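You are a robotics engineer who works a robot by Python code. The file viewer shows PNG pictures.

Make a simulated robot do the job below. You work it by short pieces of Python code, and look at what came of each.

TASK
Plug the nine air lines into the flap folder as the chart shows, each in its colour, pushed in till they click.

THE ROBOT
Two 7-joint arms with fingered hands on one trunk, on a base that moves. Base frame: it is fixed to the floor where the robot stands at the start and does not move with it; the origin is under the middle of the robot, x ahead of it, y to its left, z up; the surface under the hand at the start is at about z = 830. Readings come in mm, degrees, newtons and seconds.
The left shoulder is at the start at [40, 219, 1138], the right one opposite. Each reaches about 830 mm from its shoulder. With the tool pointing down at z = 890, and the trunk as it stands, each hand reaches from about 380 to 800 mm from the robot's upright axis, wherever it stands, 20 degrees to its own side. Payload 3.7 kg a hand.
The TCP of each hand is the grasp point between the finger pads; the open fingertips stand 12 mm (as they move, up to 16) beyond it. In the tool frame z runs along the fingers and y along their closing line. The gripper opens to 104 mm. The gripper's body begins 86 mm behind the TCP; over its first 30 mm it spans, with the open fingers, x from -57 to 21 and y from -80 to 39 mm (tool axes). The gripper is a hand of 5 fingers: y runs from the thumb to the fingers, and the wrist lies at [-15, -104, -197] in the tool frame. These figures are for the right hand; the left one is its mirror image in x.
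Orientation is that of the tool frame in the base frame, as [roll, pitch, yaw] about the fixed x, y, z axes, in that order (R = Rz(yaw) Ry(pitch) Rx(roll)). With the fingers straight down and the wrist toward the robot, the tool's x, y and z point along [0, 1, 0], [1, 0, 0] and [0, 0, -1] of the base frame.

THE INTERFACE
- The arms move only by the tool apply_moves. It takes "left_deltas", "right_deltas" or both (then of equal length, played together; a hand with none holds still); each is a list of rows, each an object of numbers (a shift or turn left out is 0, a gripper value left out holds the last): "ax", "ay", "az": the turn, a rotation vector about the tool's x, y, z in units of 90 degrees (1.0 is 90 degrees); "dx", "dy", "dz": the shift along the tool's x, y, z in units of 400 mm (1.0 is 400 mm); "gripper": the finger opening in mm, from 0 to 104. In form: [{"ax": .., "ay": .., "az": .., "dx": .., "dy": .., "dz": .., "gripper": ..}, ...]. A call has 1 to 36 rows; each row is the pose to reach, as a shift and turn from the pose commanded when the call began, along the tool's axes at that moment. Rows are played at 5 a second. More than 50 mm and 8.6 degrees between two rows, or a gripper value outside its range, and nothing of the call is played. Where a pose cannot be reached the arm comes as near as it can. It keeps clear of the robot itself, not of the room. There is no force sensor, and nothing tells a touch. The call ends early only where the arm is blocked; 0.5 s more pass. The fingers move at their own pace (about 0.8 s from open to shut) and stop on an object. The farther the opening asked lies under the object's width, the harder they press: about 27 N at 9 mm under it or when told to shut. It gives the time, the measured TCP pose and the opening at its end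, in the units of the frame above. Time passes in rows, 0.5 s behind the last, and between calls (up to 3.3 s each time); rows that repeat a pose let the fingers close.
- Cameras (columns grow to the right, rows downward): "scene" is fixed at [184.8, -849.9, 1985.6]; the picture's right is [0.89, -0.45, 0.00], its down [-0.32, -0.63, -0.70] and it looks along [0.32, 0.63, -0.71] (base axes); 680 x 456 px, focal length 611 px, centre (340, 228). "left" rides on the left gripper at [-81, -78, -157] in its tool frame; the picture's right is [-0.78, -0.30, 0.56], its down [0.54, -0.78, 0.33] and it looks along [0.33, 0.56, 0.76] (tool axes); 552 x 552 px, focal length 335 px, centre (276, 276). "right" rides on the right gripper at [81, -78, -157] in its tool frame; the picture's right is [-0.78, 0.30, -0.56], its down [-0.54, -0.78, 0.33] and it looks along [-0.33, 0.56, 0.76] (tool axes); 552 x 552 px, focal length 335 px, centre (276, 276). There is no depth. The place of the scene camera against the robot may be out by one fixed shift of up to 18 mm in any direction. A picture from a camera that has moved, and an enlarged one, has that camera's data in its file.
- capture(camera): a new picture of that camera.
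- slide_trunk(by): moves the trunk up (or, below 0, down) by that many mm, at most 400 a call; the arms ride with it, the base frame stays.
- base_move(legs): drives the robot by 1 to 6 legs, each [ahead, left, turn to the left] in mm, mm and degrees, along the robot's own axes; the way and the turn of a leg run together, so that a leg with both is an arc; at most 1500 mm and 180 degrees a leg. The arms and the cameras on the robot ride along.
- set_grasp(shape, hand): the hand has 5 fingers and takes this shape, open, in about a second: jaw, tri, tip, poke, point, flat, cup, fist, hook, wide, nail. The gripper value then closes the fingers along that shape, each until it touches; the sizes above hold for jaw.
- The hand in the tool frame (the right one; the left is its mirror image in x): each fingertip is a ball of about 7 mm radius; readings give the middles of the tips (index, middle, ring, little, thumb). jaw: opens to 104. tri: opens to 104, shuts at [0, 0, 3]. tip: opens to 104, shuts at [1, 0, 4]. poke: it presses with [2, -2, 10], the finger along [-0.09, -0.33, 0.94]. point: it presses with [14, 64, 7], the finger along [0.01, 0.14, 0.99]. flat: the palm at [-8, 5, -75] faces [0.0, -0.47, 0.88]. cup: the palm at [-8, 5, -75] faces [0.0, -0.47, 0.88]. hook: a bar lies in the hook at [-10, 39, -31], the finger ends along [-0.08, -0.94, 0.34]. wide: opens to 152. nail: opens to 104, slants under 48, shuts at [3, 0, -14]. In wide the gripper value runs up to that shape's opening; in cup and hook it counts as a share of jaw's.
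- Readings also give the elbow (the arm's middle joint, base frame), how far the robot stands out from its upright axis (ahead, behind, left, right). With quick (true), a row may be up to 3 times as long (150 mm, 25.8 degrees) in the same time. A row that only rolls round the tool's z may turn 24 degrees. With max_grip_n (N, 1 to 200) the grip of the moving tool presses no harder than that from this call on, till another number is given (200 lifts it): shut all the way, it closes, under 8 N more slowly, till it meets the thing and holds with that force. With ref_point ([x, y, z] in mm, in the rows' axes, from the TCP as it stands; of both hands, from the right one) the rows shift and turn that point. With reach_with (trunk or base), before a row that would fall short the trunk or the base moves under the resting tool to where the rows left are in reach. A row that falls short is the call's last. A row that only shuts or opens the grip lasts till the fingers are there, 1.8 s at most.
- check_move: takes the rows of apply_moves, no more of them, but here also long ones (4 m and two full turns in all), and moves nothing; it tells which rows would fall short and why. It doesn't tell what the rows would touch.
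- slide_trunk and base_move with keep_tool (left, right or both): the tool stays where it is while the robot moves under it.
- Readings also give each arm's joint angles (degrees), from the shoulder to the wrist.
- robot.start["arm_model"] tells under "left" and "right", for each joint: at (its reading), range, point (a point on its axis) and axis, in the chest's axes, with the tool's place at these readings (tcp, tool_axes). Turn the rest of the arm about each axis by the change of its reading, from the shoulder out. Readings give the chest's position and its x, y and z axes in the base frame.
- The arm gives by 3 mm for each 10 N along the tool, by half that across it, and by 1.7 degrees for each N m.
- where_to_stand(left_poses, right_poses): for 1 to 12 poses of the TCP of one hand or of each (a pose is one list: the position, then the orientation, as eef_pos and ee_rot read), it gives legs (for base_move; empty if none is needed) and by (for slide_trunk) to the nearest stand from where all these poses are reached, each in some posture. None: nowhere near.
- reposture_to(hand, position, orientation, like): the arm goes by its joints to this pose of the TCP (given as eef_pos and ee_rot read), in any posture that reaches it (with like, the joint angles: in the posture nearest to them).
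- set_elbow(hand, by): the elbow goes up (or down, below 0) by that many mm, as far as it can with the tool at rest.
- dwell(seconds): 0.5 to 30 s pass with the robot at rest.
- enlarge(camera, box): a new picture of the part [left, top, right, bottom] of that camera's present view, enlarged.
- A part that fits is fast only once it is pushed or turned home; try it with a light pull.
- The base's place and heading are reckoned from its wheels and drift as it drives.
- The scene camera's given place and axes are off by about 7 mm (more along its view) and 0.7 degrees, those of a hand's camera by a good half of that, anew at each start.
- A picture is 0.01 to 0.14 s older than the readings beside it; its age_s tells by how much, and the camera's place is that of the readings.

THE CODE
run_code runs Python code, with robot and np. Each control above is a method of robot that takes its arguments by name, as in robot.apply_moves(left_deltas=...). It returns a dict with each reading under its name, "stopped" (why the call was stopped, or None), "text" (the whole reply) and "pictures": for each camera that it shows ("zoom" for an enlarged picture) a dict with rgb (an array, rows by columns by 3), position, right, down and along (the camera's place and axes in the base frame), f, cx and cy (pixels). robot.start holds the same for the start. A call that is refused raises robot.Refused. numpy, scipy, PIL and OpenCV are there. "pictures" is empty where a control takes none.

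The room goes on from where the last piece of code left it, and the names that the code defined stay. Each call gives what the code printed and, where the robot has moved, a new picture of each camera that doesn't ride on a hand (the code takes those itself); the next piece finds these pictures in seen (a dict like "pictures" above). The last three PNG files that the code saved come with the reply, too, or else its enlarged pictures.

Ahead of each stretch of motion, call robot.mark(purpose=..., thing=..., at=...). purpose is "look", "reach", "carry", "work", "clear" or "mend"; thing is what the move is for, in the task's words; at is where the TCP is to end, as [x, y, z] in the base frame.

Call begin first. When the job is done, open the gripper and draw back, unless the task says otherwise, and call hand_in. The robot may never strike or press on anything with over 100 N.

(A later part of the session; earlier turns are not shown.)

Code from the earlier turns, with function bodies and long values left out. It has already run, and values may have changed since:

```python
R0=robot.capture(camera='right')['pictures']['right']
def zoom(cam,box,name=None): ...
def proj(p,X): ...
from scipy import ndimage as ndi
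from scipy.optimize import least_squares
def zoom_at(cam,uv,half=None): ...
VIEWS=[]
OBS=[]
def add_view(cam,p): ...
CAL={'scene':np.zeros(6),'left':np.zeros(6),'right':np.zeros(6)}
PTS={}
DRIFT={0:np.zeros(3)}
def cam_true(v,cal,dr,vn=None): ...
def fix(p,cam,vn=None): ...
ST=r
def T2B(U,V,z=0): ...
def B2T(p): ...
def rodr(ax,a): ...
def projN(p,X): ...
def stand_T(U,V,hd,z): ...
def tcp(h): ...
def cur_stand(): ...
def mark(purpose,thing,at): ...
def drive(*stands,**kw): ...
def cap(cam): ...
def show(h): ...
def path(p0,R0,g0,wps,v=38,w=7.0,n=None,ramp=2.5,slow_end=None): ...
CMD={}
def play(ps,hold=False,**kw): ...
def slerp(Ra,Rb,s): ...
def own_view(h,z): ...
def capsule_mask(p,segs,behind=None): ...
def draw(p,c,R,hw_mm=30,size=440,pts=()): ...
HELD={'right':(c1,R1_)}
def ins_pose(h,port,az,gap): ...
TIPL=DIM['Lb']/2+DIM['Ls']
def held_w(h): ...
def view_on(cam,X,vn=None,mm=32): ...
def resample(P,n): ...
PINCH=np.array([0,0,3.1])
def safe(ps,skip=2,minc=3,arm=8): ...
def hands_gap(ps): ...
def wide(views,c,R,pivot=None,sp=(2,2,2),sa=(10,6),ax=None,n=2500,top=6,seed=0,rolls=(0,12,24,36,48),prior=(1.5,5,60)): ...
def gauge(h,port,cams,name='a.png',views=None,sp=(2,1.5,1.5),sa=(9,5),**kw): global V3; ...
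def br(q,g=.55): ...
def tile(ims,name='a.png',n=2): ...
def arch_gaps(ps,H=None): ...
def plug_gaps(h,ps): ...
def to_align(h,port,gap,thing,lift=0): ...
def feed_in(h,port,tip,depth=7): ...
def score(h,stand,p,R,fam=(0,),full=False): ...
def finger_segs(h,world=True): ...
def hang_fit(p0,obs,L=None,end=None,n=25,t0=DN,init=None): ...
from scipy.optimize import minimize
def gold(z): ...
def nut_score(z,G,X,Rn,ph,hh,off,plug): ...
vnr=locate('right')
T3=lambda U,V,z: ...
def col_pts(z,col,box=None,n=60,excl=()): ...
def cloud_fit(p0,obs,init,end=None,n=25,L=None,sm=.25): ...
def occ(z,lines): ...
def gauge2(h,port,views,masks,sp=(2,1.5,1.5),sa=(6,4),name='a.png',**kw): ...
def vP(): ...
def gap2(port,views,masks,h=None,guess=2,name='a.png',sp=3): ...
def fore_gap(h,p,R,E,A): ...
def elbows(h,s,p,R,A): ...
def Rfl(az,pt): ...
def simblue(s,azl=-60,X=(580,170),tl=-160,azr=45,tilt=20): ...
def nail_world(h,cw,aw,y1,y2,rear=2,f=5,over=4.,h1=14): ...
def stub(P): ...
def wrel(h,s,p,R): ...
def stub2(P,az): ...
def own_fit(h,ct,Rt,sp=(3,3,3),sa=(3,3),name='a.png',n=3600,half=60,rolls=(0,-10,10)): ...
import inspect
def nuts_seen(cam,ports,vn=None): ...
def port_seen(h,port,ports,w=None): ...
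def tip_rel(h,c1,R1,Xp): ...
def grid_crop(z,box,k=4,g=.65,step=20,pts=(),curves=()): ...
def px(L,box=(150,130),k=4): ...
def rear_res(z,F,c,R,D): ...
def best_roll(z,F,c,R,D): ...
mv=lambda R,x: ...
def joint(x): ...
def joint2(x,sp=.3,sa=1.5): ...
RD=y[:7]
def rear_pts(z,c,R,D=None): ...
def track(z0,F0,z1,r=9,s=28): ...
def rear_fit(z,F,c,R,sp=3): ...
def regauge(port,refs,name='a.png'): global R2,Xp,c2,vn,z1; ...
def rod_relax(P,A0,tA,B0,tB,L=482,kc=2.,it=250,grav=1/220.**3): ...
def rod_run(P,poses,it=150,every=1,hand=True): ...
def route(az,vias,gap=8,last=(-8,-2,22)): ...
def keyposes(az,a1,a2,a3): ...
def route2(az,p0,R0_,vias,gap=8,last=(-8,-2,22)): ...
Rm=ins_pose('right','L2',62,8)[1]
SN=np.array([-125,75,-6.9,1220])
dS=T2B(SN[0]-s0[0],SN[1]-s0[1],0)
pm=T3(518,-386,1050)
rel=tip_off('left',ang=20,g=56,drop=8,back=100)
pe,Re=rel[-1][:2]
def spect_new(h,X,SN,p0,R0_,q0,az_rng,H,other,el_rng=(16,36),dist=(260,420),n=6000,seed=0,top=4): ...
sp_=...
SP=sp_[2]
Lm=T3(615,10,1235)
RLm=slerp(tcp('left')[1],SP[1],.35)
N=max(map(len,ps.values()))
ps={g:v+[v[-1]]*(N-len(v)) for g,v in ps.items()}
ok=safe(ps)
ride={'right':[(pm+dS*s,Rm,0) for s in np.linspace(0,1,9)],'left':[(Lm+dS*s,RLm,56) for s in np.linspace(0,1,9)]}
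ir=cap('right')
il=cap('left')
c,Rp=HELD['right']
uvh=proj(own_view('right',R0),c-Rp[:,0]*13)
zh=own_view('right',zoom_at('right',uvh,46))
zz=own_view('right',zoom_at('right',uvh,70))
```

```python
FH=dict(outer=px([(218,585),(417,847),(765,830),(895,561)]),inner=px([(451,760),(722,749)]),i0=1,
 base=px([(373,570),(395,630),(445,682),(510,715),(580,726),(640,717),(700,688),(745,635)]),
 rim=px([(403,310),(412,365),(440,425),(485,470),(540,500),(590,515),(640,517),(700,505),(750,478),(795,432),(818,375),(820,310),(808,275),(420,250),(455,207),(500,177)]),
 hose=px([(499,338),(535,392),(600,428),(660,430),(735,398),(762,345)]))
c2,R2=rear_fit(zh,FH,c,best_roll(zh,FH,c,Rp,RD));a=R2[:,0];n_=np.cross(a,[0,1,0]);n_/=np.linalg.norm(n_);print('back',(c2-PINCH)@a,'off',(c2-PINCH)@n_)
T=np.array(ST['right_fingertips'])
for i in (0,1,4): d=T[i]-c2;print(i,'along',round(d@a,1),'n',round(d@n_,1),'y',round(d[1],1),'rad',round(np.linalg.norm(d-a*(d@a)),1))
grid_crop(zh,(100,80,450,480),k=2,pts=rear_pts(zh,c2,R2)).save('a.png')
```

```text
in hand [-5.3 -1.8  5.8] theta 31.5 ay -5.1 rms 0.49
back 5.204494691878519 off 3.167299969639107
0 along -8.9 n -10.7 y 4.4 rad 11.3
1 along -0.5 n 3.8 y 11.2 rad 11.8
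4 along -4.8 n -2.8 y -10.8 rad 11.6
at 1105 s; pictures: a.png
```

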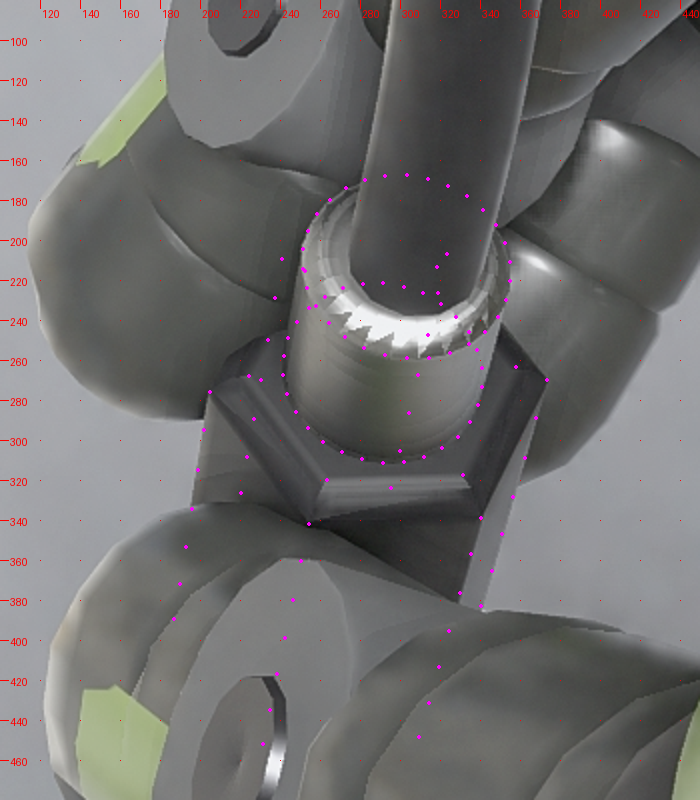

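```python
HELD['right']=(c2.copy(),R2.copy())
mark('carry','black air line 4B-L2',tcp('right')[0]+dS)
r=drive(SN[:3]);CMD.clear();print(r.get('stopped'));show('right');show('left');print(ST['right_fingertips'])
z1=own_view('right',zoom_at('right',uvh,46));F1=track(zh,FH,z1);c2,R2=rear_fit(z1,F1,c2,R2)
grid_crop(z1,(100,80,450,480),k=2,pts=rear_pts(z1,c2,R2)).save('b.png')
ir=cap('right');il=cap('left');tile([il['rgb'],ir['rgb']],'a.png',2)
```

```text
legs [[-158.9, 99.4, -0.0]] -> [-128.8   79.3   -6.6 1221. ]
None
right t 1107.5 tcp [ 364.8 -269.4 1052.5] gap 4.9 q [ 105.   74. -109.  112.   66.  -44.   86.] elbow [ -43.2 -449.4 1242.9] chest z 1221.0
left t 1107.5 tcp [ 465.1  125.6 1236.7] gap 53.9 q [ 130.   50. -130.  103.   59.   -2.  109.] elbow [ 136.4  506.9 1348.8] chest z 1221.0
[[8.0, 4.3, 3.9], [-9.1, 8.1, 3.0], [-25.4, -6.3, -64.2], [-37.0, -5.7, -70.7], [0.7, -13.2, 2.3]]
{'outer': ([-1.1, -3.7, 0.3, 8.7], np.float64(0.93)), 'rim': ([6.7, -6.6, -0.9, 8.1], np.float64(0.92))}
in hand [-4.1 -2.7  4.5] theta 29.0 ay -7.2 rms 0.56
at 1108 s; pictures: scene, b.png, a.png
```

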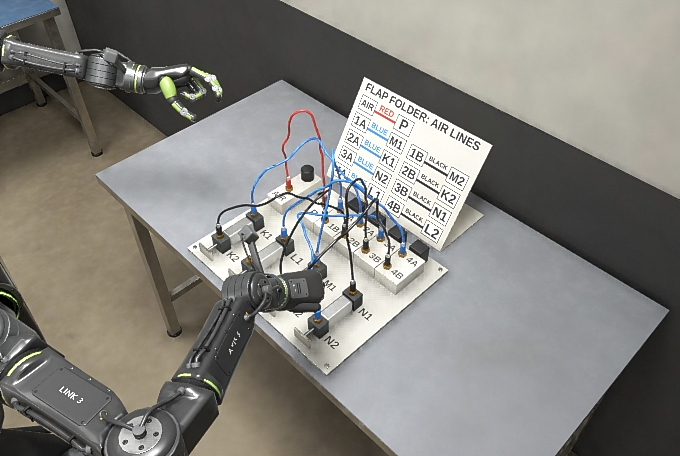

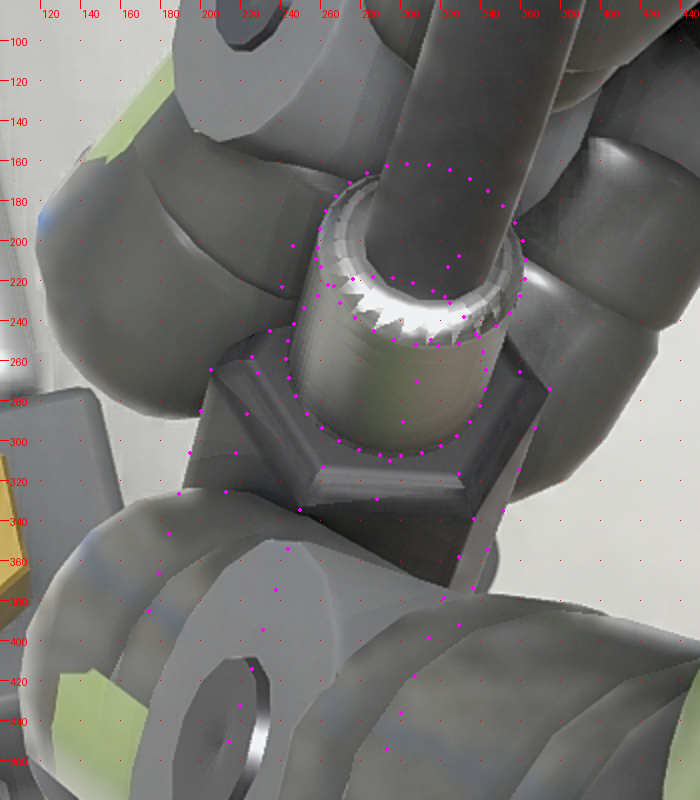

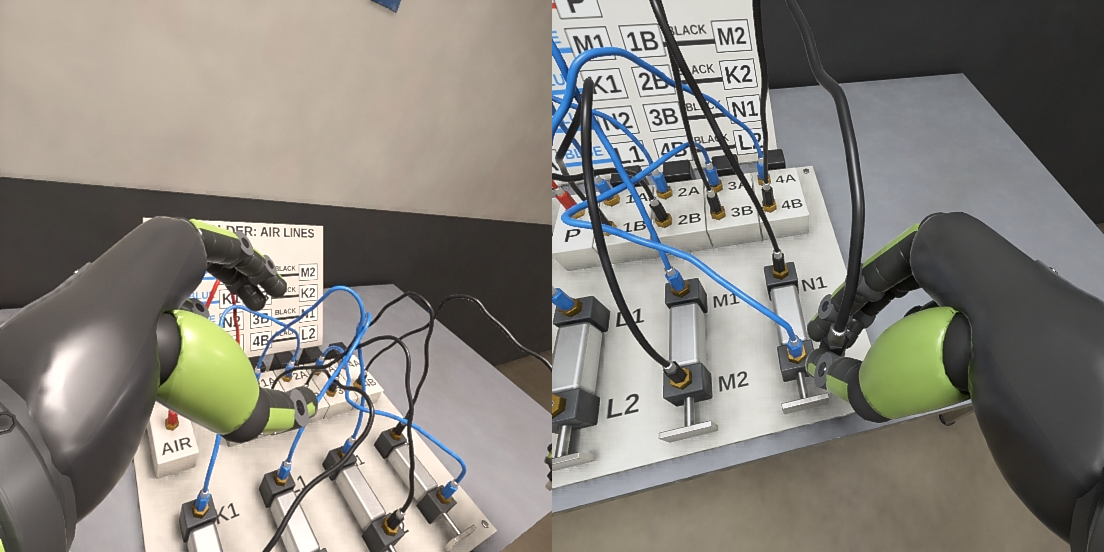

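```python
def nut_off_wide(z,port,rng=48):
    G=gold(z);X=PTS[port]-[0,0,.85];Gs=ndi.gaussian_filter(G,2);f=lambda g,x:nut_score(z,g,X,10.78,.3194,9.6,np.array(x,float),0);b=max(([u,v] for u in range(-rng,rng+1,3) for v in range(-rng,rng+1,3)),key=lambda x:f(Gs,x))
    r=minimize(lambda x:-f(G,x),np.array(b,float),method='Nelder-Mead',options=dict(initial_simplex=np.array(b,float)+np.r_[np.zeros((1,2)),np.eye(2)*1.2],maxfev=150));return r.x,-r.fun
def observe_nuts(cam,ports,add=True,rng=45,minsc=14):
    full=cap(cam);pf=fix(full,cam);got=[]
    for n in ports:
        uv=proj(pf,PTS[n])
        if not(14<uv[0]<538 and 14<uv[1]<538): continue
        z=view_on(cam,PTS[n],None,mm=24);d,s=nut_off_wide(z,n,rng);k=z['f']/335;print(cam,n,(d/k).round(2),round(s,1))
        if s>minsc: got.append((n,uv+d/k))
    if add and got:
        vi=add_view(cam,full)
        for n,f in got: OBS.append((vi,n,f,.35))
    return got
gr=observe_nuts('right',['N1','M1','M2','4B','3B','2B','3A','L1'],add=False);gl=observe_nuts('left',['K1','L1','M2','N1','N2','4B','AIR'],add=False)
zl=fix(zoom('left',[332,260,552,480]),'left');zs=fix(zoom('scene',[270,160,450,300]),'scene');tile([np.asarray(br(zl,.8)),np.asarray(br(zs,.8))],'a.png',2)
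```

```text
right N1 [-0.8  0.1] 23.0
right M1 [-0.8  0. ] 19.1
right M2 [-0.8 -0.3] 18.1
right 4B [-0.7  0.3] 22.2
right 3B [-0.7  0.3] 20.7
right 2B [-0.5  0.3] 21.0
right 3A [-0.7  0.4] 11.1
right L1 [-0.5 -0.1] 19.9
left K1 [ 0.4 -1.3] 17.4
left L1 [ 0.1 -1.2] 20.1
left M2 [ 0.  -1.4] 20.4
left N1 [-0.1 -0.9] 19.9
left N2 [-0.2 -1.2] 20.4
left 4B [-0.3 -0.8] 8.0
left AIR [ 0.3 -0.8] 20.0
at 1108 s; pictures: a.png
```

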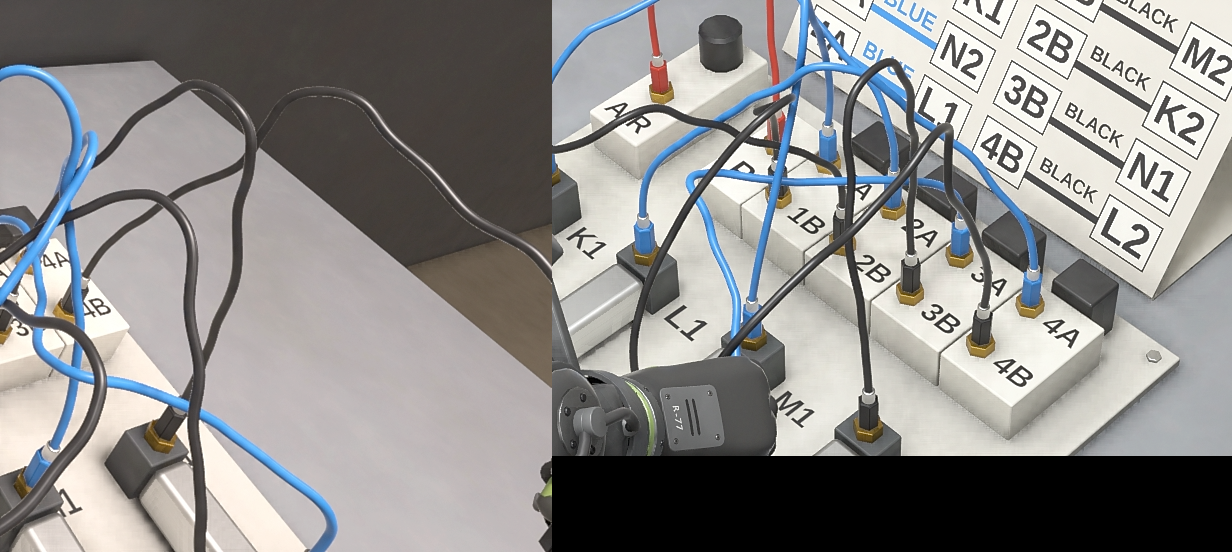

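```python
HELD['right']=(c2.copy(),R2.copy());cw,Rw=held_w('right');B0=cw-Rw[:,0]*23
ini=np.array([PTS['4B']+[0,0,36],T3(620,-260,1050),T3(550,-265,1130),T3(430,-270,1130),B0])
Hr=hang_fit(PTS['4B']+[0,0,36],[(zl,[(86,278),(105,243),(150,213),(190,187),(235,165),(262,135),(285,100),(320,91),(360,103),(400,145),(450,195),(500,230),(550,268)]),(zs,[(430,305),(434,270),(424,225),(405,185),(398,150),(394,126),(360,165),(320,210),(270,255),(220,305),(180,345)])],end=B0,init=ini,n=31)
p,R=tcp('right');Hs1=rod_run(resample(Hr,41),[(p,R)],it=600)[0];print([B2T(x).round().astype(int).tolist() for x in Hs1[::4]])
```

```text
cost 53 [[651, -259, 921], [651, -260, 954], [641, -263, 986], [630, -267, 1016], [617, -270, 1047], [602, -272, 1077], [595, -268, 1109], [590, -265, 1140], [570, -285, 1154], [538, -284, 1151], [506, -287, 1143], [473, -290, 1141], [440, -292, 1137], [414, -285, 1118], [390, -277, 1096], [367, -272, 1072]]
0 [365, -269, 1052] top [483, -285, 1152] {} hand (14, 4)
[[652, -260, 919], [649, -261, 967], [641, -263, 1014], [625, -268, 1059], [599, -273, 1099], [563, -279, 1130], [519, -283, 1148], [471, -285, 1151], [424, -283, 1139], [386, -278, 1111], [364, -272, 1069]]
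at 1108 s; pictures: none, as the robot has not moved
```

```python
Hr41=resample(Hr,41);Hr41[0]=Hs1[0];Hr41[-1]=Hs1[-1];dlt=ndi.gaussian_filter1d(Hr41-Hs1,1,axis=0,mode='constant');dlt[0]=0;dlt[-1]=0;dl=np.vstack([[0,0,0],dlt,[0,0,0]]);D20=dl[2:]-2*dl[1:-1]+dl[:-2];AZ0=np.arctan2(*(Hs1[-1]-Hs1[0])[1::-1])
src=inspect.getsource(rod_relax).replace("d2=Q[2:]-2*Q[1:-1]+Q[:-2];","d2=Q[2:]-2*Q[1:-1]+Q[:-2]-d20;").replace("    def f(x):","    d20=D20@Rz(np.degrees(np.arctan2(*(B0-A0)[1::-1])-AZ0)).T\n    def f(x):");exec(src)
Hs2=rod_run(Hr41,[(p,R)],it=600)[0];print([B2T(x).round().astype(int).tolist() for x in Hs2[::4]])
stn=stand_T(*cur_stand());Rk=lambda a:ins_pose('right','L2',a,8)[1]
for nm,v in {'A':[((345,-160,1005),44),((375,-58,982),30)],'W':[((315,-215,990),52),((305,-130,960),42),((345,-48,955),31)],'X':[((295,-225,990),54),((275,-135,955),44),((325,-45,950),32)]}.items():
    p3=route2(27,p,R,v,last=(-16,-2,20));print('==',nm,[int(score('right',stn,q,r)) for q,r,_ in p3],arch_gaps({'right':p3}),plug_gaps('right',{'right':p3}));safe({'right':p3})
    rr=rod_run(Hs2,[a[:2] for a in p3],every=2)
```

```text
0 [365, -269, 1052] top [541, -284, 1148] {} hand (11, 3)
[[652, -260, 919], [646, -262, 966], [628, -267, 1011], [607, -271, 1054], [591, -267, 1098], [574, -275, 1140], [529, -285, 1146], [482, -288, 1138], [435, -290, 1132], [397, -280, 1103], [364, -272, 1069]]
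== A [31, 27, 23, 19, 17, 16, 16, 17, 20, 23, 25, 24, 24, 24, 25, 27, 28, 28] {} {'3A': 96, '2B': 93, '1B': 80, '1A': 162, '3B': 179, '4A': 110, 'P': 265, '2A': 162}
right 18 rows {'table': 104, 'board': 50, 'chart': 377, 'wall': 614, 'plugs': 59} arm 208 q [  81.   17. -106.   96.   27.  -84.  145.] elbow [ 179. -255. 1166.] margin 16 max j2 73
0 [363, -265, 1050] top [551, -283, 1147] {} hand (11, 3)
2 [350, -231, 1033] top [534, -278, 1137] {} hand (6, 3)
4 [342, -187, 1014] top [525, -266, 1123] {} hand (0, 3)
6 [349, -144, 1001] top [513, -254, 1113] {} hand (-2, 3)
8 [363, -96, 992] top [502, -238, 1103] {} hand (-3, 3)
10 [376, -56, 981] top [493, -218, 1090] {'3B': [545, -231, 1059]} hand (-4, 3)
12 [396, -29, 961] top [489, -205, 1077] {'3B': [542, -236, 1046]} hand (-1, 3)
14 [417, -18, 940] top [497, -205, 1066] {'3B': [540, -239, 1037]} hand (1, 3)
16 [429, -16, 926] top [496, -202, 1060] {'3B': [539, -241, 1030], '1B': [464, -128, 1021]} hand (0, 4)
== W [31, 28, 23, 20, 17, 14, 11, 9, 9, 11, 14, 17, 21, 21, 21, 22, 24, 25, 27, 28, 28] {} {'3A': 99, '2B': 93, '1B': 117, '1A': 162, '3B': 181, '4A': 110, 'P': 265, '2A': 162}
right 21 rows {'table': 104, 'board': 50, 'chart': 377, 'wall': 614, 'plugs': 59} arm 205 q [  77.   18. -102.   96.   24.  -86.  142.] elbow [ 174. -259. 1150.] margin 10 max j2 75
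0 [361, -268, 1049] top [550, -283, 1146] {} hand (11, 3)
2 [338, -249, 1021] top [525, -280, 1130] {} hand (7, 3)
4 [318, -221, 994] top [510, -270, 1109] {} hand (0, 3)
6 [305, -183, 974] top [489, -258, 1089] {} hand (-1, 3)
8 [303, -136, 961] top [473, -241, 1072] {} hand (-3, 3)
10 [321, -91, 957] top [468, -228, 1064] {'3B': [538, -242, 1028]} hand (-5, 3)
12 [343, -51, 955] top [466, -215, 1055] {'3B': [537, -244, 1020]} hand (-6, 3)
14 [372, -30, 952] top [467, -209, 1051] {'3B': [537, -245, 1016]} hand (-2, 3)
16 [407, -20, 946] top [470, -208, 1053] {'3B': [537, -245, 1014]} hand (3, 4)
18 [426, -17, 933] top [472, -204, 1051] {'3B': [537, -245, 1014]} hand (-1, 4)
20 [430, -17, 924] top [474, -201, 1050] {'3B': [537, -245, 1014]} hand (-2, 4)
== X [31, 28, 23, 19, 15, 12, 9, 6, 5, 5, 6, 9, 13, 17, 19, 19, 21, 22, 24, 25, 27, 28, 28] {} {'3A': 100, '2B': 93, '1B': 117, '1A': 162, '3B': 182, '4A': 110, 'P': 265, '2A': 162}
right 23 rows {'table': 104, 'board': 50, 'chart': 377, 'wall': 614, 'plugs': 59} arm 205 q [  77.   18. -101.   96.   24.  -86.  141.] elbow [ 173. -259. 1147.] margin 5 max j2 79
0 [361, -268, 1049] top [550, -283, 1146] {} hand (11, 3)
2 [331, -254, 1024] top [521, -280, 1128] {} hand (7, 3)
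4 [302, -232, 997] top [502, -272, 1102] {} hand (1, 3)
6 [281, -202, 976] top [478, -261, 1079] {} hand (-1, 3)
8 [272, -154, 958] top [459, -243, 1056] {} hand (-4, 3)
10 [285, -110, 953] top [454, -231, 1046] {'3B': [536, -246, 1010]} hand (-7, 3)
12 [310, -65, 951] top [453, -218, 1037] {'3B': [536, -248, 1002]} hand (-8, 3)
14 [334, -38, 949] top [455, -210, 1032] {'3B': [536, -249, 999]} hand (-7, 3)
16 [372, -25, 948] top [459, -210, 1036] {'3B': [536, -249, 999]} hand (0, 3)
18 [407, -20, 945] top [461, -212, 1040] {'3B': [536, -249, 999]} hand (2, 4)
20 [426, -17, 933] top [463, -208, 1041] {'3B': [536, -249, 1000]} hand (0, 4)
22 [430, -17, 924] top [465, -205, 1041] {'3B': [536, -249, 1000]} hand (-3, 4)
at 1108 s; pictures: scene
```

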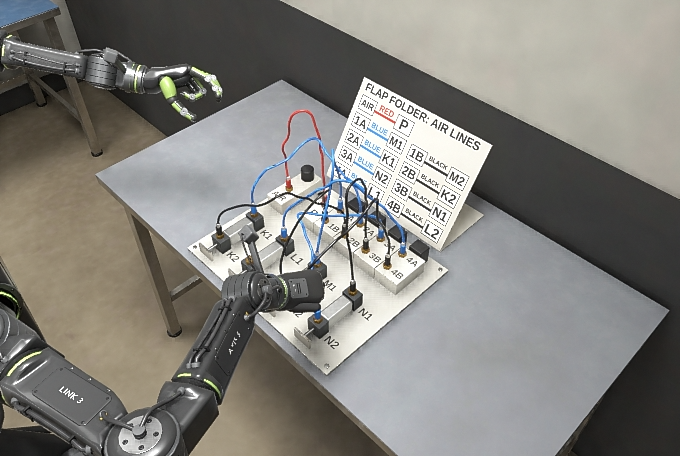

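```python
p3=route2(27,p,R,[((332,-195,1000),46),((332,-110,976),35),((368,-45,966),28)],gap=9,last=(-12,-2,18))
pL=path(*tcp('left'),56,[(T3(520,215,1110),slerp(tcp('left')[1],SP[1],.55),56,26),(SP[0],SP[1],56,22)])
ps={'right':p3,'left':pL};N=max(map(len,ps.values()));ps={g:v+[v[-1]]*(N-len(v)) for g,v in ps.items()}
ok=safe(ps);hg=hands_gap(ps);print(hg,arch_gaps(ps),plug_gaps('right',ps))
if ok and hg>40:
    mark('carry','black air line 4B-L2',p3[-1][0]);play(ps);print(ST['right_fingertips'])
    z1=own_view('right',zoom_at('right',uvh,46));F1=track(zh,FH,z1,s=44);c2,R2=rear_fit(z1,F1,c2,R2)
    grid_crop(z1,(100,80,450,480),k=2,pts=rear_pts(z1,c2,R2)).save('b.png')
    ir=cap('right');il=cap('left');tile([il['rgb'],ir['rgb']],'a.png',2)
```

```text
right 19 rows {'table': 105, 'board': 51, 'chart': 378, 'wall': 614, 'plugs': 60} arm 208 q [  80.   18. -104.   97.   26.  -85.  144.] elbow [ 177. -257. 1160.] margin 12 max j2 73
left 19 rows {'table': 83, 'board': 129, 'chart': 284, 'wall': 471, 'plugs': 135} arm 189 q [  85.   33. -145.   42.   47.   53.  158.] elbow [ 223.  422. 1185.] margin 1 max j2 49
244 {} {'3A': 97, '2B': 93, '1B': 102, '1A': 162, '3B': 180, '4A': 110, 'P': 265, '2A': 162}
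right t 1112.4 tcp [431.6 -16.6 924.8] gap 4.9 q [  80.   19. -104.   98.   26.  -85.  144.] elbow [ 175.4 -259.9 1161.2] chest z 1218.2
   err [1.5 0.1 0. ] [0.1 0.1 0.3]
left t 1112.4 tcp [543.6 234.5 954.3] gap 53.9 q [  83.   37. -132.   44.   34.   49.  161.] elbow [ 213.4  440.2 1176.2] chest z 1218.2
   err [ 0.8  1.4 -2.7] [ 0.  -0.2 -0.1]
[[8.0, 4.3, 3.9], [-9.1, 8.1, 3.0], [-25.4, -6.3, -64.2], [-37.0, -5.7, -70.7], [0.7, -13.2, 2.3]]
{'outer': ([0.4, -3.2, 0.2, 10.0], np.float64(0.86)), 'rim': ([8.8, -6.6, -1.3, 9.4], np.float64(0.79))}
in hand [-4.2 -2.7  4.4] theta 28.9 ay -7.6 rms 0.58
at 1112 s; pictures: scene, b.png, a.png
```

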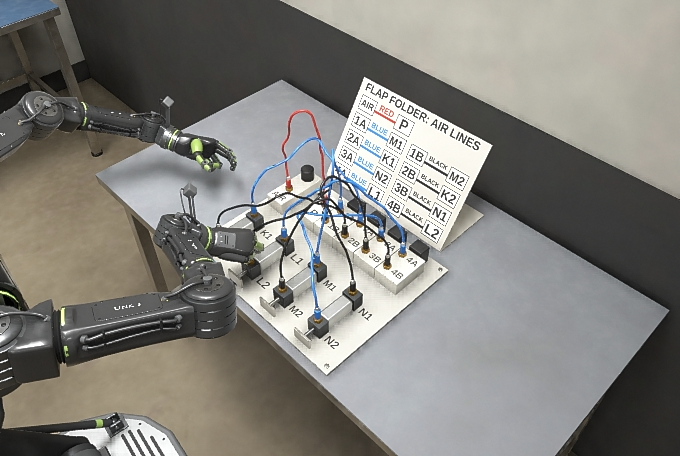

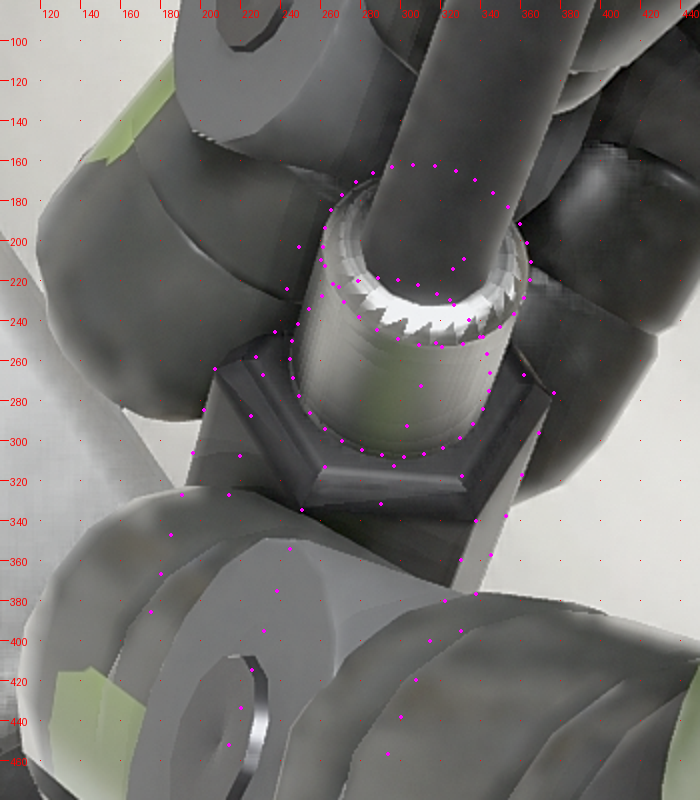

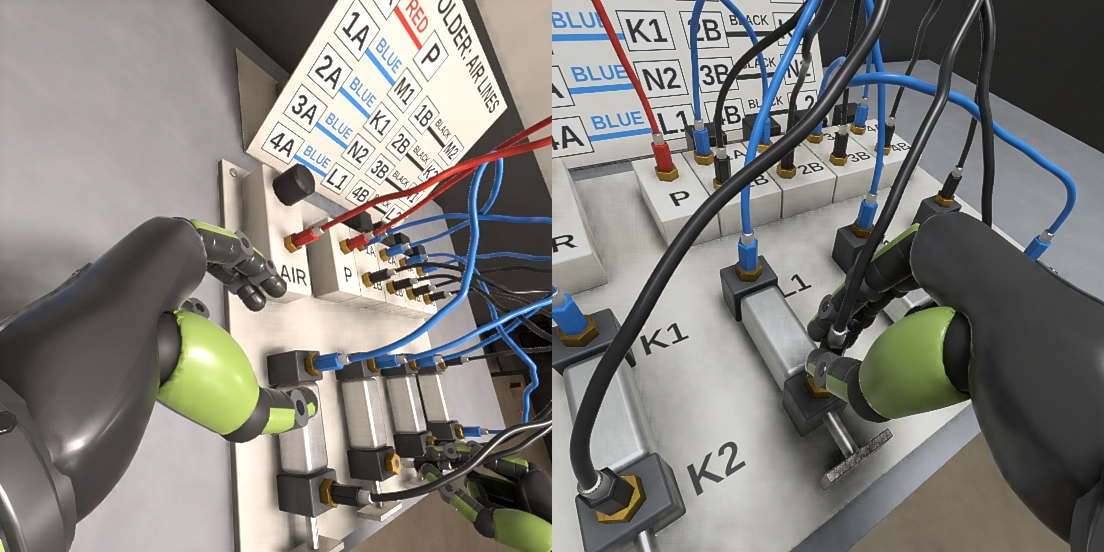

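```python
HELD['right']=(c2.copy(),R2.copy())
tip,Rp=gauge('right','L2',['left','scene'],sp=(2,1.5,1.5),sa=(4,4))
zs=zoom('scene',[215,150,435,340]);tile([np.asarray(br(zs,.85))],'b.png',1)
```

```text
tip-port (U,V,z) [0.01, -4.31, 7.37] tilt [-1.5  0.2] score [62. 13.] in hand [-8.1  0.1  4.6] theta 30.0 ay -8.2
   others [([0.0, -4.3, 7.4], 74), ([-0.3, -4.3, 7.5], 73), ([-0.2, -4.1, 7.3], 73)]
at 1112 s; pictures: a.png, b.png
```

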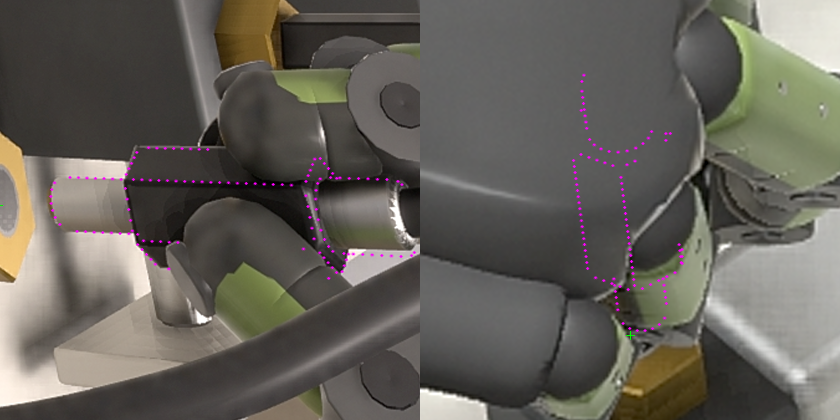

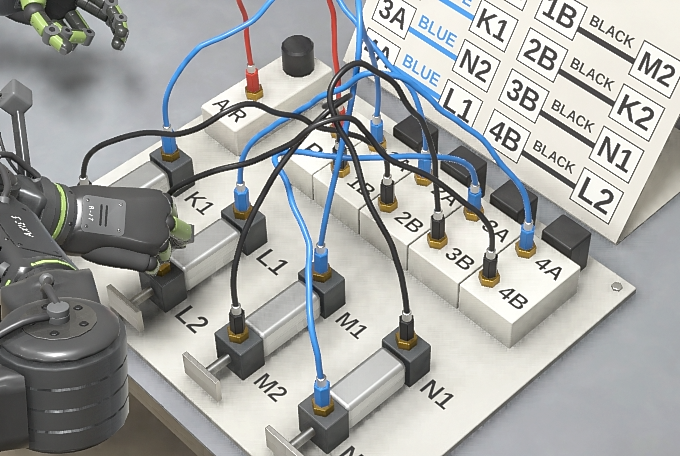

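```python
def cam_pnp(cam,ports,hole=None):
    full=cap(cam);pf=fix(full,cam);P=[];uv=[];sg=[]
    for n in ports:
        u=proj(pf,PTS[n])
        if not(14<u[0]<538 and 14<u[1]<538): continue
        z=view_on(cam,PTS[n],None,mm=24);d,s=nut_off_wide(z,n,27);k=z['f']/335
        if s>13: P.append(PTS[n]-[0,0,.85]);uv.append(proj(pf,P[-1])+d/k);sg.append((.12 if n==hole else .25) if s>16 else .5)
        print(n,(d/k).round(1),round(s),end='; ')
    v=VIEWS[add_view(cam,full)];VIEWS.pop();P=np.array(P);uv=np.array(uv);sg=np.array(sg)[:,None]
    def res(x):
        o,R=cam_true(v,CAL[cam],DRIFT[v['base']],x);q=(P-o)@R
        return np.r_[((np.c_[276+v['f']*q[:,0]/q[:,2],276+v['f']*q[:,1]/q[:,2]]-uv)/sg).ravel(),x/np.array([1.5,1.5,1.5,.25,.25,.25])]
    s=least_squares(res,np.zeros(6),loss='soft_l1',f_scale=2);print('\n',cam,'corr',s.x.round(2).tolist(),'maxres',np.abs(s.fun[:-6]).max().round(1));return s.x
def gauge_lr(port,guess=None,name='a.png',inport=False,s=44):
    global z1,F1,c2,R2,vnl,vnr
    vnr=cam_pnp('right',['K2','L1','P','1B','2B','3B','M1','N1']);vnl=cam_pnp('left',[port,'K1','K2','AIR','P'],hole=port)
    zr=zoom_at('right',uvh,46);z1=own_view('right',zr);F1=track(zh,FH,z1,s=s);c2,R2=rear_fit(z1,F1,c2,R2);zw=fix(zr,'right',vnr)
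    Rc=np.c_[zw['right'],zw['down'],zw['along']]@np.c_[z1['right'],z1['down'],z1['along']].T;cw=zw['position']+Rc@(c2-z1['position']);Rw=Rc@R2
    print('own only: tip',(B2T((cw+Rw[:,0]*TIPL-PTS[port])*100)/100).round(2).tolist(),'tilt',np.degrees(B2T(Rw[:,0]*1000)[:2]/1000).round(1))
    zl=view_on('left',cw+Rw[:,0]*8,vnl);zl['slack']=.1;zl['mask']=capsule_mask(zl,finger_segs('right'),cw)
    if inport: zl['mask']|=capsule_mask(zl,[(PTS[port]-[0,0,4.5],PTS[port]-[0,0,14],4)])
    f=wide([zl],cw,Rw,sp=(1.5,1,1),sa=(2,2),rolls=(0,-6,6),n=2400,prior=(1,3,60))[0];cl,Rl=f[:2]
    print('left only: tip',(B2T((cl+Rl[:,0]*TIPL-PTS[port])*100)/100).round(2).tolist(),'tilt',np.degrees(B2T(Rl[:,0]*1000)[:2]/1000).round(1),np.round(f[2]))
    ul=[proj(zl,cl+Rl[:,0]*s_) for s_ in (20,-13)];kl=zl['f']/((cl-zl['position'])@zl['along'])
    def res(x):
        c=cw+x[:3];R=mv(Rw,x[3:6]);return np.r_[rear_res(dict(zw,position=zw['position']+x[6:9]),F1,c,R,RD)/.9,x[6:9]/np.array([.3,.3,1.]),np.concatenate([(proj(zl,c+R[:,0]*s_)-u)/kl/.15 for s_,u in zip((20,-13),ul)])]
    o=least_squares(res,np.zeros(9),loss='soft_l1');c=cw+o.x[:3];R=mv(Rw,o.x[3:6]);tip=c+R[:,0]*TIPL;p,Rt_=tcp('right');HELD['right']=(Rt_.T@(c-p),Rt_.T@R)
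    print('BOTH: tip',(B2T((tip-PTS[port])*100)/100).round(2).tolist(),'tilt',np.degrees(B2T(R[:,0]*1000)[:2]/1000).round(1),'cam shift',o.x[6:].round(1),'cost',round(o.cost,1))
    tile([np.asarray(draw(dict(zl,rgb=np.asarray(br(zl,.75))),c,R,30,size=700,pts=[PTS[port]])),np.asarray(grid_crop(zw,(100,80,450,430),k=2,pts=rear_pts(dict(zw,position=zw['position']+o.x[6:9]),c,R)))],name,2);return tip,R
tip,Rp=gauge_lr('L2')
```

```text
K2 [2.6 0.4] 16; L1 [1.2 1.1] 20; P [1. 1.] 21; 1B [0.7 1. ] 6; 2B [0.7 1. ] 23; 3B [0.5 0.9] 21; M1 [0.4 0.8] 17; N1 [0.4 0.8] 23; 
 right corr [0.25, 0.76, 1.06, 0.02, -0.0, -0.01] maxres 0.9
L2 [ 0.9 -0.7] 26; K1 [ 0.4 -0.9] 21; K2 [ 0.7 -0.8] 21; AIR [ 0.2 -1. ] 21; P [ 0.3 -0.7] 21; 
 left corr [-0.71, -0.89, -0.38, 0.13, -0.04, -0.02] maxres 0.4
{'outer': ([0.4, -3.2, 0.2, 10.0], np.float64(0.87)), 'rim': ([8.9, -6.6, -1.1, 9.5], np.float64(0.8))}
in hand [-4.1 -2.8  4.2] theta 28.9 ay -7.5 rms 0.58
own only: tip [0.39, -1.59, 8.97] tilt [-0.1  0.4]
left only: tip [-0.31, -1.17, 7.88] tilt [-2.6 -0.4] [66.]
BOTH: tip [0.18, -2.08, 7.31] tilt [-0.9  0.4] cam shift [ 0.  -0.  -0.6] cost 16.0
at 1112 s; pictures: a.png
```

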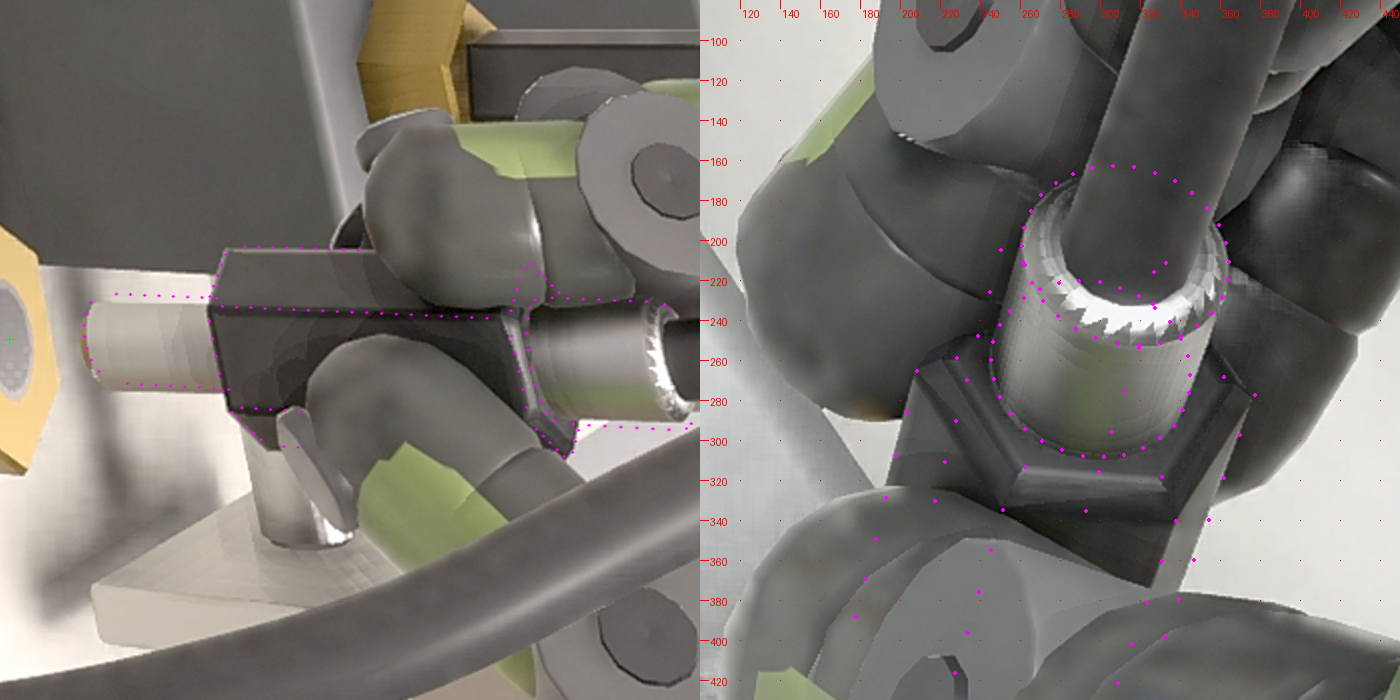

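```python
grid_crop(z1,(160,130,410,400),g=.5).save('a.png')
```

```text
at 1112 s; pictures: a.png
```

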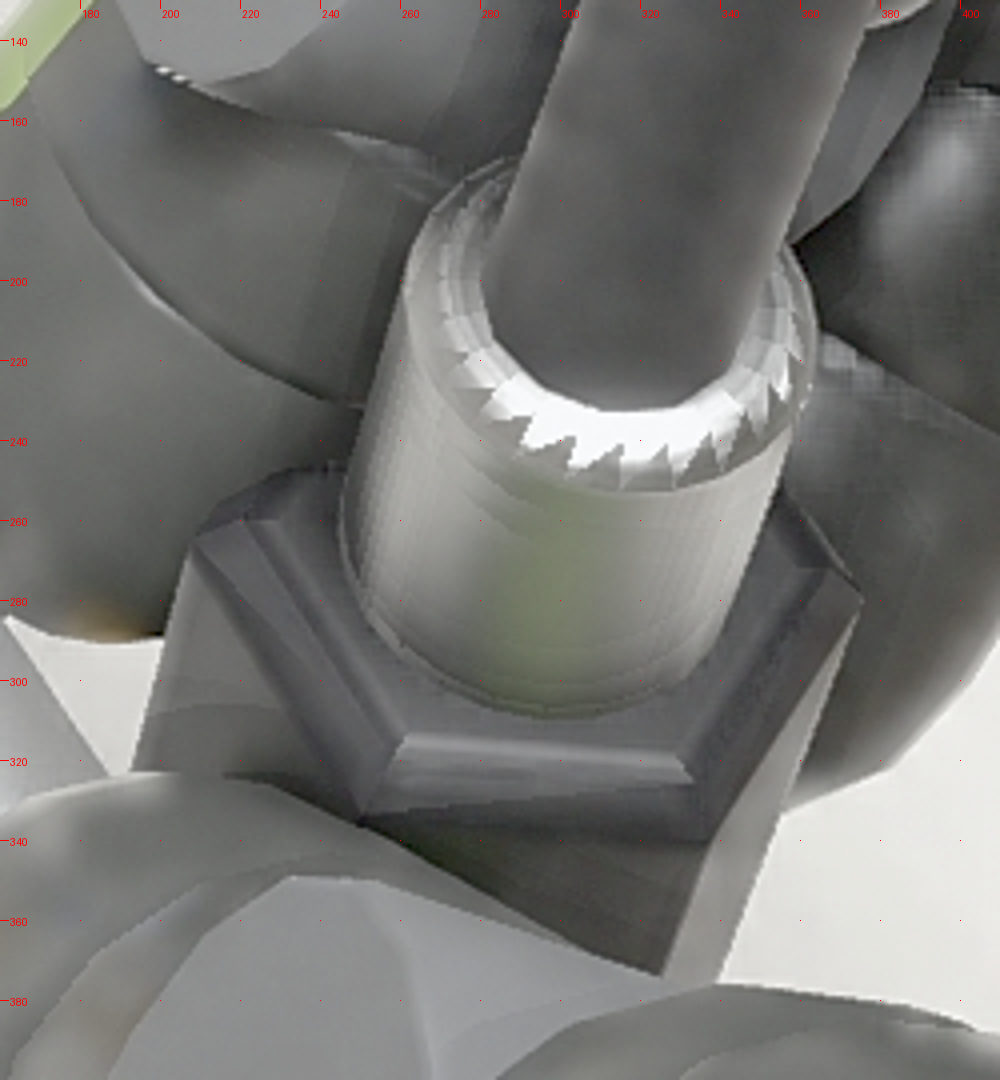

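```python
b_=(160,130);zh=z1
FH=dict(outer=px([(190,545),(357,818),(710,840),(863,598)],b_),inner=px([(408,736),(675,755)],b_),i0=1,
 base=px([(341,520),(352,580),(385,635),(435,680),(495,708),(555,718),(615,710),(665,692),(705,655)],b_),
 rim=px([(405,290),(408,335),(430,385),(470,430),(520,465),(580,487),(640,492),(700,485),(750,463),(790,428),(815,375),(818,325),(803,272),(783,240),(415,240),(445,195),(490,162)],b_),
 hose=px([(485,280),(493,335),(535,382),(600,408),(660,407),(722,375),(742,335)],b_),
 side=px([(132,770),(164,635),(662,975),(720,982),(783,815)],b_))
_rr=rear_res
def rear_res(z,F,c,R,D):
    r=_rr(z,F,c,R,D)
    if 'side' not in F: return r
    e=[]
    for uv,i in zip(F['side'],(0,0,2,3,3)):
        an=-i*np.pi/3;A=projN(z,c+np.array([[-11,np.cos(an)*D[0],np.sin(an)*D[0]],[11,np.cos(an)*D[0],np.sin(an)*D[0]]])@R.T);t=(A[1]-A[0])/np.linalg.norm(A[1]-A[0]);e.append(t[0]*(uv-A[0])[1]-t[1]*(uv-A[0])[0])
    return np.r_[r,np.array(e)*1.3]
_tr=track
def track(z0,F0,z1,**k):
    F=_tr(z0,F0,z1,**k)
    if 'side' in F0 and np.abs(F['outer']-F0['outer']).max()<1.2: F['side']=F0['side']+(F['outer']-F0['outer']).mean(0)
    return F
tip,Rp=gauge_lr('L2',s=4)
```

```text
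K2 [2.6 0.4] 15; L1 [1.2 1.1] 20; P [1. 1.] 21; 1B [0.7 1. ] 6; 2B [0.7 1. ] 23; 3B [0.5 0.9] 21; M1 [0.4 0.9] 18; N1 [0.4 0.8] 23; 
 right corr [0.27, 0.72, 1.13, 0.02, 0.01, -0.01] maxres 0.8
L2 [ 0.9 -0.7] 26; K1 [ 0.4 -0.9] 21; K2 [ 0.7 -0.8] 21; AIR [ 0.2 -1. ] 21; P [ 0.3 -0.7] 21; 
 left corr [-0.71, -0.89, -0.38, 0.13, -0.04, -0.02] maxres 0.4
{'outer': ([0.0, 0.0, -0.0, -0.0], np.float64(1.0)), 'rim': ([0.0, 0.0, 0.0, 0.0], np.float64(1.0))}
in hand [-4.9 -2.5  5.5] theta 29.2 ay -8.2 rms 0.6
own only: tip [0.33, -1.92, 7.6] tilt [-0.8  0.7]
left only: tip [-0.32, -1.22, 7.08] tilt [-1.8  3.1] [65.]
BOTH: tip [0.19, -1.76, 7.2] tilt [-1.  1.] cam shift [-0.   0.  -0.2] cost 14.3
at 1112 s; pictures: a.png
```

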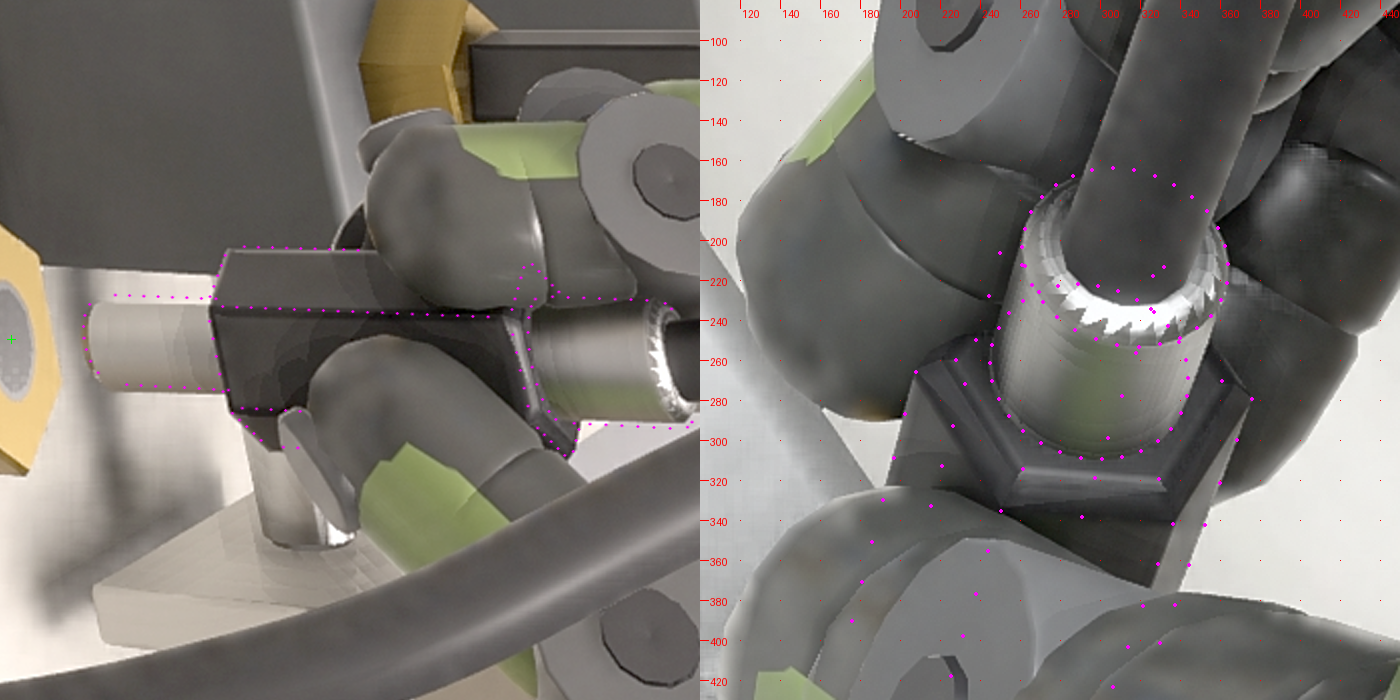

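```python
def set_held(h,tipUVz,tilt,port):
    c,Rp=held_w(h);a=T2B(np.radians(tilt[0])*1e3,np.radians(tilt[1])*1e3,-1e3);a/=np.linalg.norm(a);ax=np.cross(Rp[:,0],a);Rn=rodr(ax/np.linalg.norm(ax),np.arcsin(np.linalg.norm(ax)))@Rp;p,R=tcp(h);tip=PTS[port]+T2B(*tipUVz);HELD[h]=(R.T@(tip-a*TIPL-p),R.T@Rn);return tip
set_held('right',(-.3,-1.8,7.2),(-2.2,.6),'L2')
to_align('right','L2',2.6,'black air line 4B-L2 into port L2')
tip,Rp=gauge_lr('L2',s=16)
```

```text
right 2 rows {'table': 100, 'board': 46, 'chart': 377, 'wall': 613, 'plugs': 60} arm 201 q [  79.   18. -105.   97.   23.  -86.  146.] elbow [ 179. -255. 1154.] margin 26 max j2 17
244 {}
right t 1113.2 tcp [429.9 -14.4 919.3] gap 4.9 q [  79.   18. -106.   98.   22.  -86.  146.] elbow [ 176.7 -256.7 1154.8] chest z 1218.2
   err [-0.6  0.1 -1. ] [-0.1 -0.2 -0. ]
K2 [2.8 0.2] 14; L1 [1.8 0.7] 21; P [1.7 0.8] 21; 1B [1.6 0.8] 13; 2B [1.3 0.8] 24; 3B [1.1 0.7] 21; M1 [1.2 0.8] 13; N1 [1.1 0.7] 23; 
 right corr [0.16, 0.91, 0.42, 0.03, -0.05, 0.07] maxres 0.4
L2 [ 0.8 -0.6] 23; K1 [ 0.4 -0.8] 21; K2 [ 0.8 -0.8] 21; AIR [ 0.2 -0.9] 22; P [ 0.4 -0.7] 21; 
 left corr [-0.65, -0.74, -0.4, 0.12, -0.04, -0.02] maxres 0.4
{'outer': ([0.1, -0.1, 0.1, -0.0], np.float64(0.98)), 'rim': ([0.1, -0.1, -0.1, -0.2], np.float64(0.99))}
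in hand [-4.9 -2.5  5.5] theta 29.2 ay -8.2 rms 0.6
own only: tip [1.41, -0.18, 2.7] tilt [1.5 0. ]
left only: tip [0.36, 0.03, 2.83] tilt [-0.3 -0.5] [59.]
BOTH: tip [1.15, -0.08, 2.7] tilt [1.3 0.2] cam shift [-0.1 -0.1  0. ] cost 14.9
at 1113 s; pictures: scene, a.png
```

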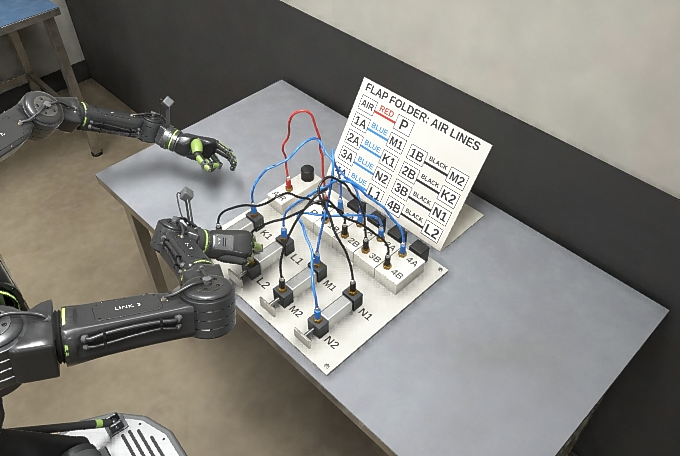

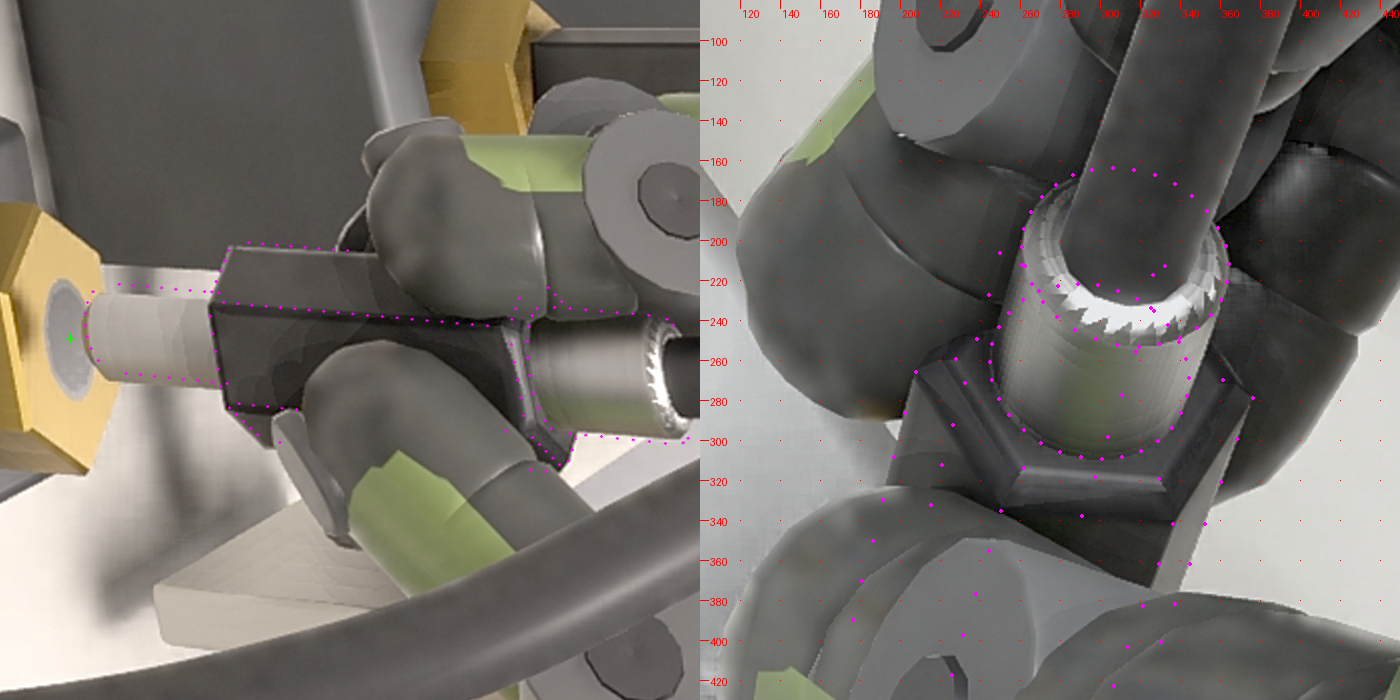

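```python
tip=set_held('right',(.4,0,2.8),(-.2,0),'L2');feed_in('right','L2',tip)
tip,Rp=gauge_lr('L2',s=24,inport=True)
```

```text
tcp [429.8 -15.5 912.9] lag [-0.4 -1.   2.4] tips [8.0, 4.3, 3.9] [-9.1, 8.1, 3.0] [0.7, -13.2, 2.3]
K2 [-0.9 -0.5] 15; L1 [-0.9  1.1] 21; P [-0.3  1.2] 21; 1B [-0.5  1.3] 19; 2B [-0.8  1.3] 24; 3B [-0.9  1.2] 21; M1 [-1.4  1.2] 16; N1 [-1.4  1.2] 23; 
 right corr [-0.86, -0.69, 1.31, -0.04, -0.08, 0.03] maxres 0.3
L2 [ 0.2 -0.8] 25; K1 [ 0.2 -0.4] 22; K2 [ 0.5 -0.7] 21; AIR [-0.  -0.3] 22; P [-0.1 -0.3] 21; 
 left corr [-0.18, 0.42, -0.08, 0.0, -0.04, -0.11] maxres 0.2
{'outer': ([0.4, -3.6, 0.9, 0.1], np.float64(0.96)), 'rim': ([-0.9, -4.0, 0.3, 0.6], np.float64(0.96))}
in hand [-4.9 -2.1  5.3] theta 29.8 ay -8.0 rms 0.57
own only: tip [1.18, -1.41, -4.82] tilt [ 1.3 -0.6]
left only: tip [-0.42, -2.08, -4.64] tilt [-0.8 -1.7] [59.]
BOTH: tip [0.61, -1.47, -4.55] tilt [ 0.9 -0.7] cam shift [-0.2 -0.1  0.2] cost 15.6
at 1114 s; pictures: scene, a.png
```

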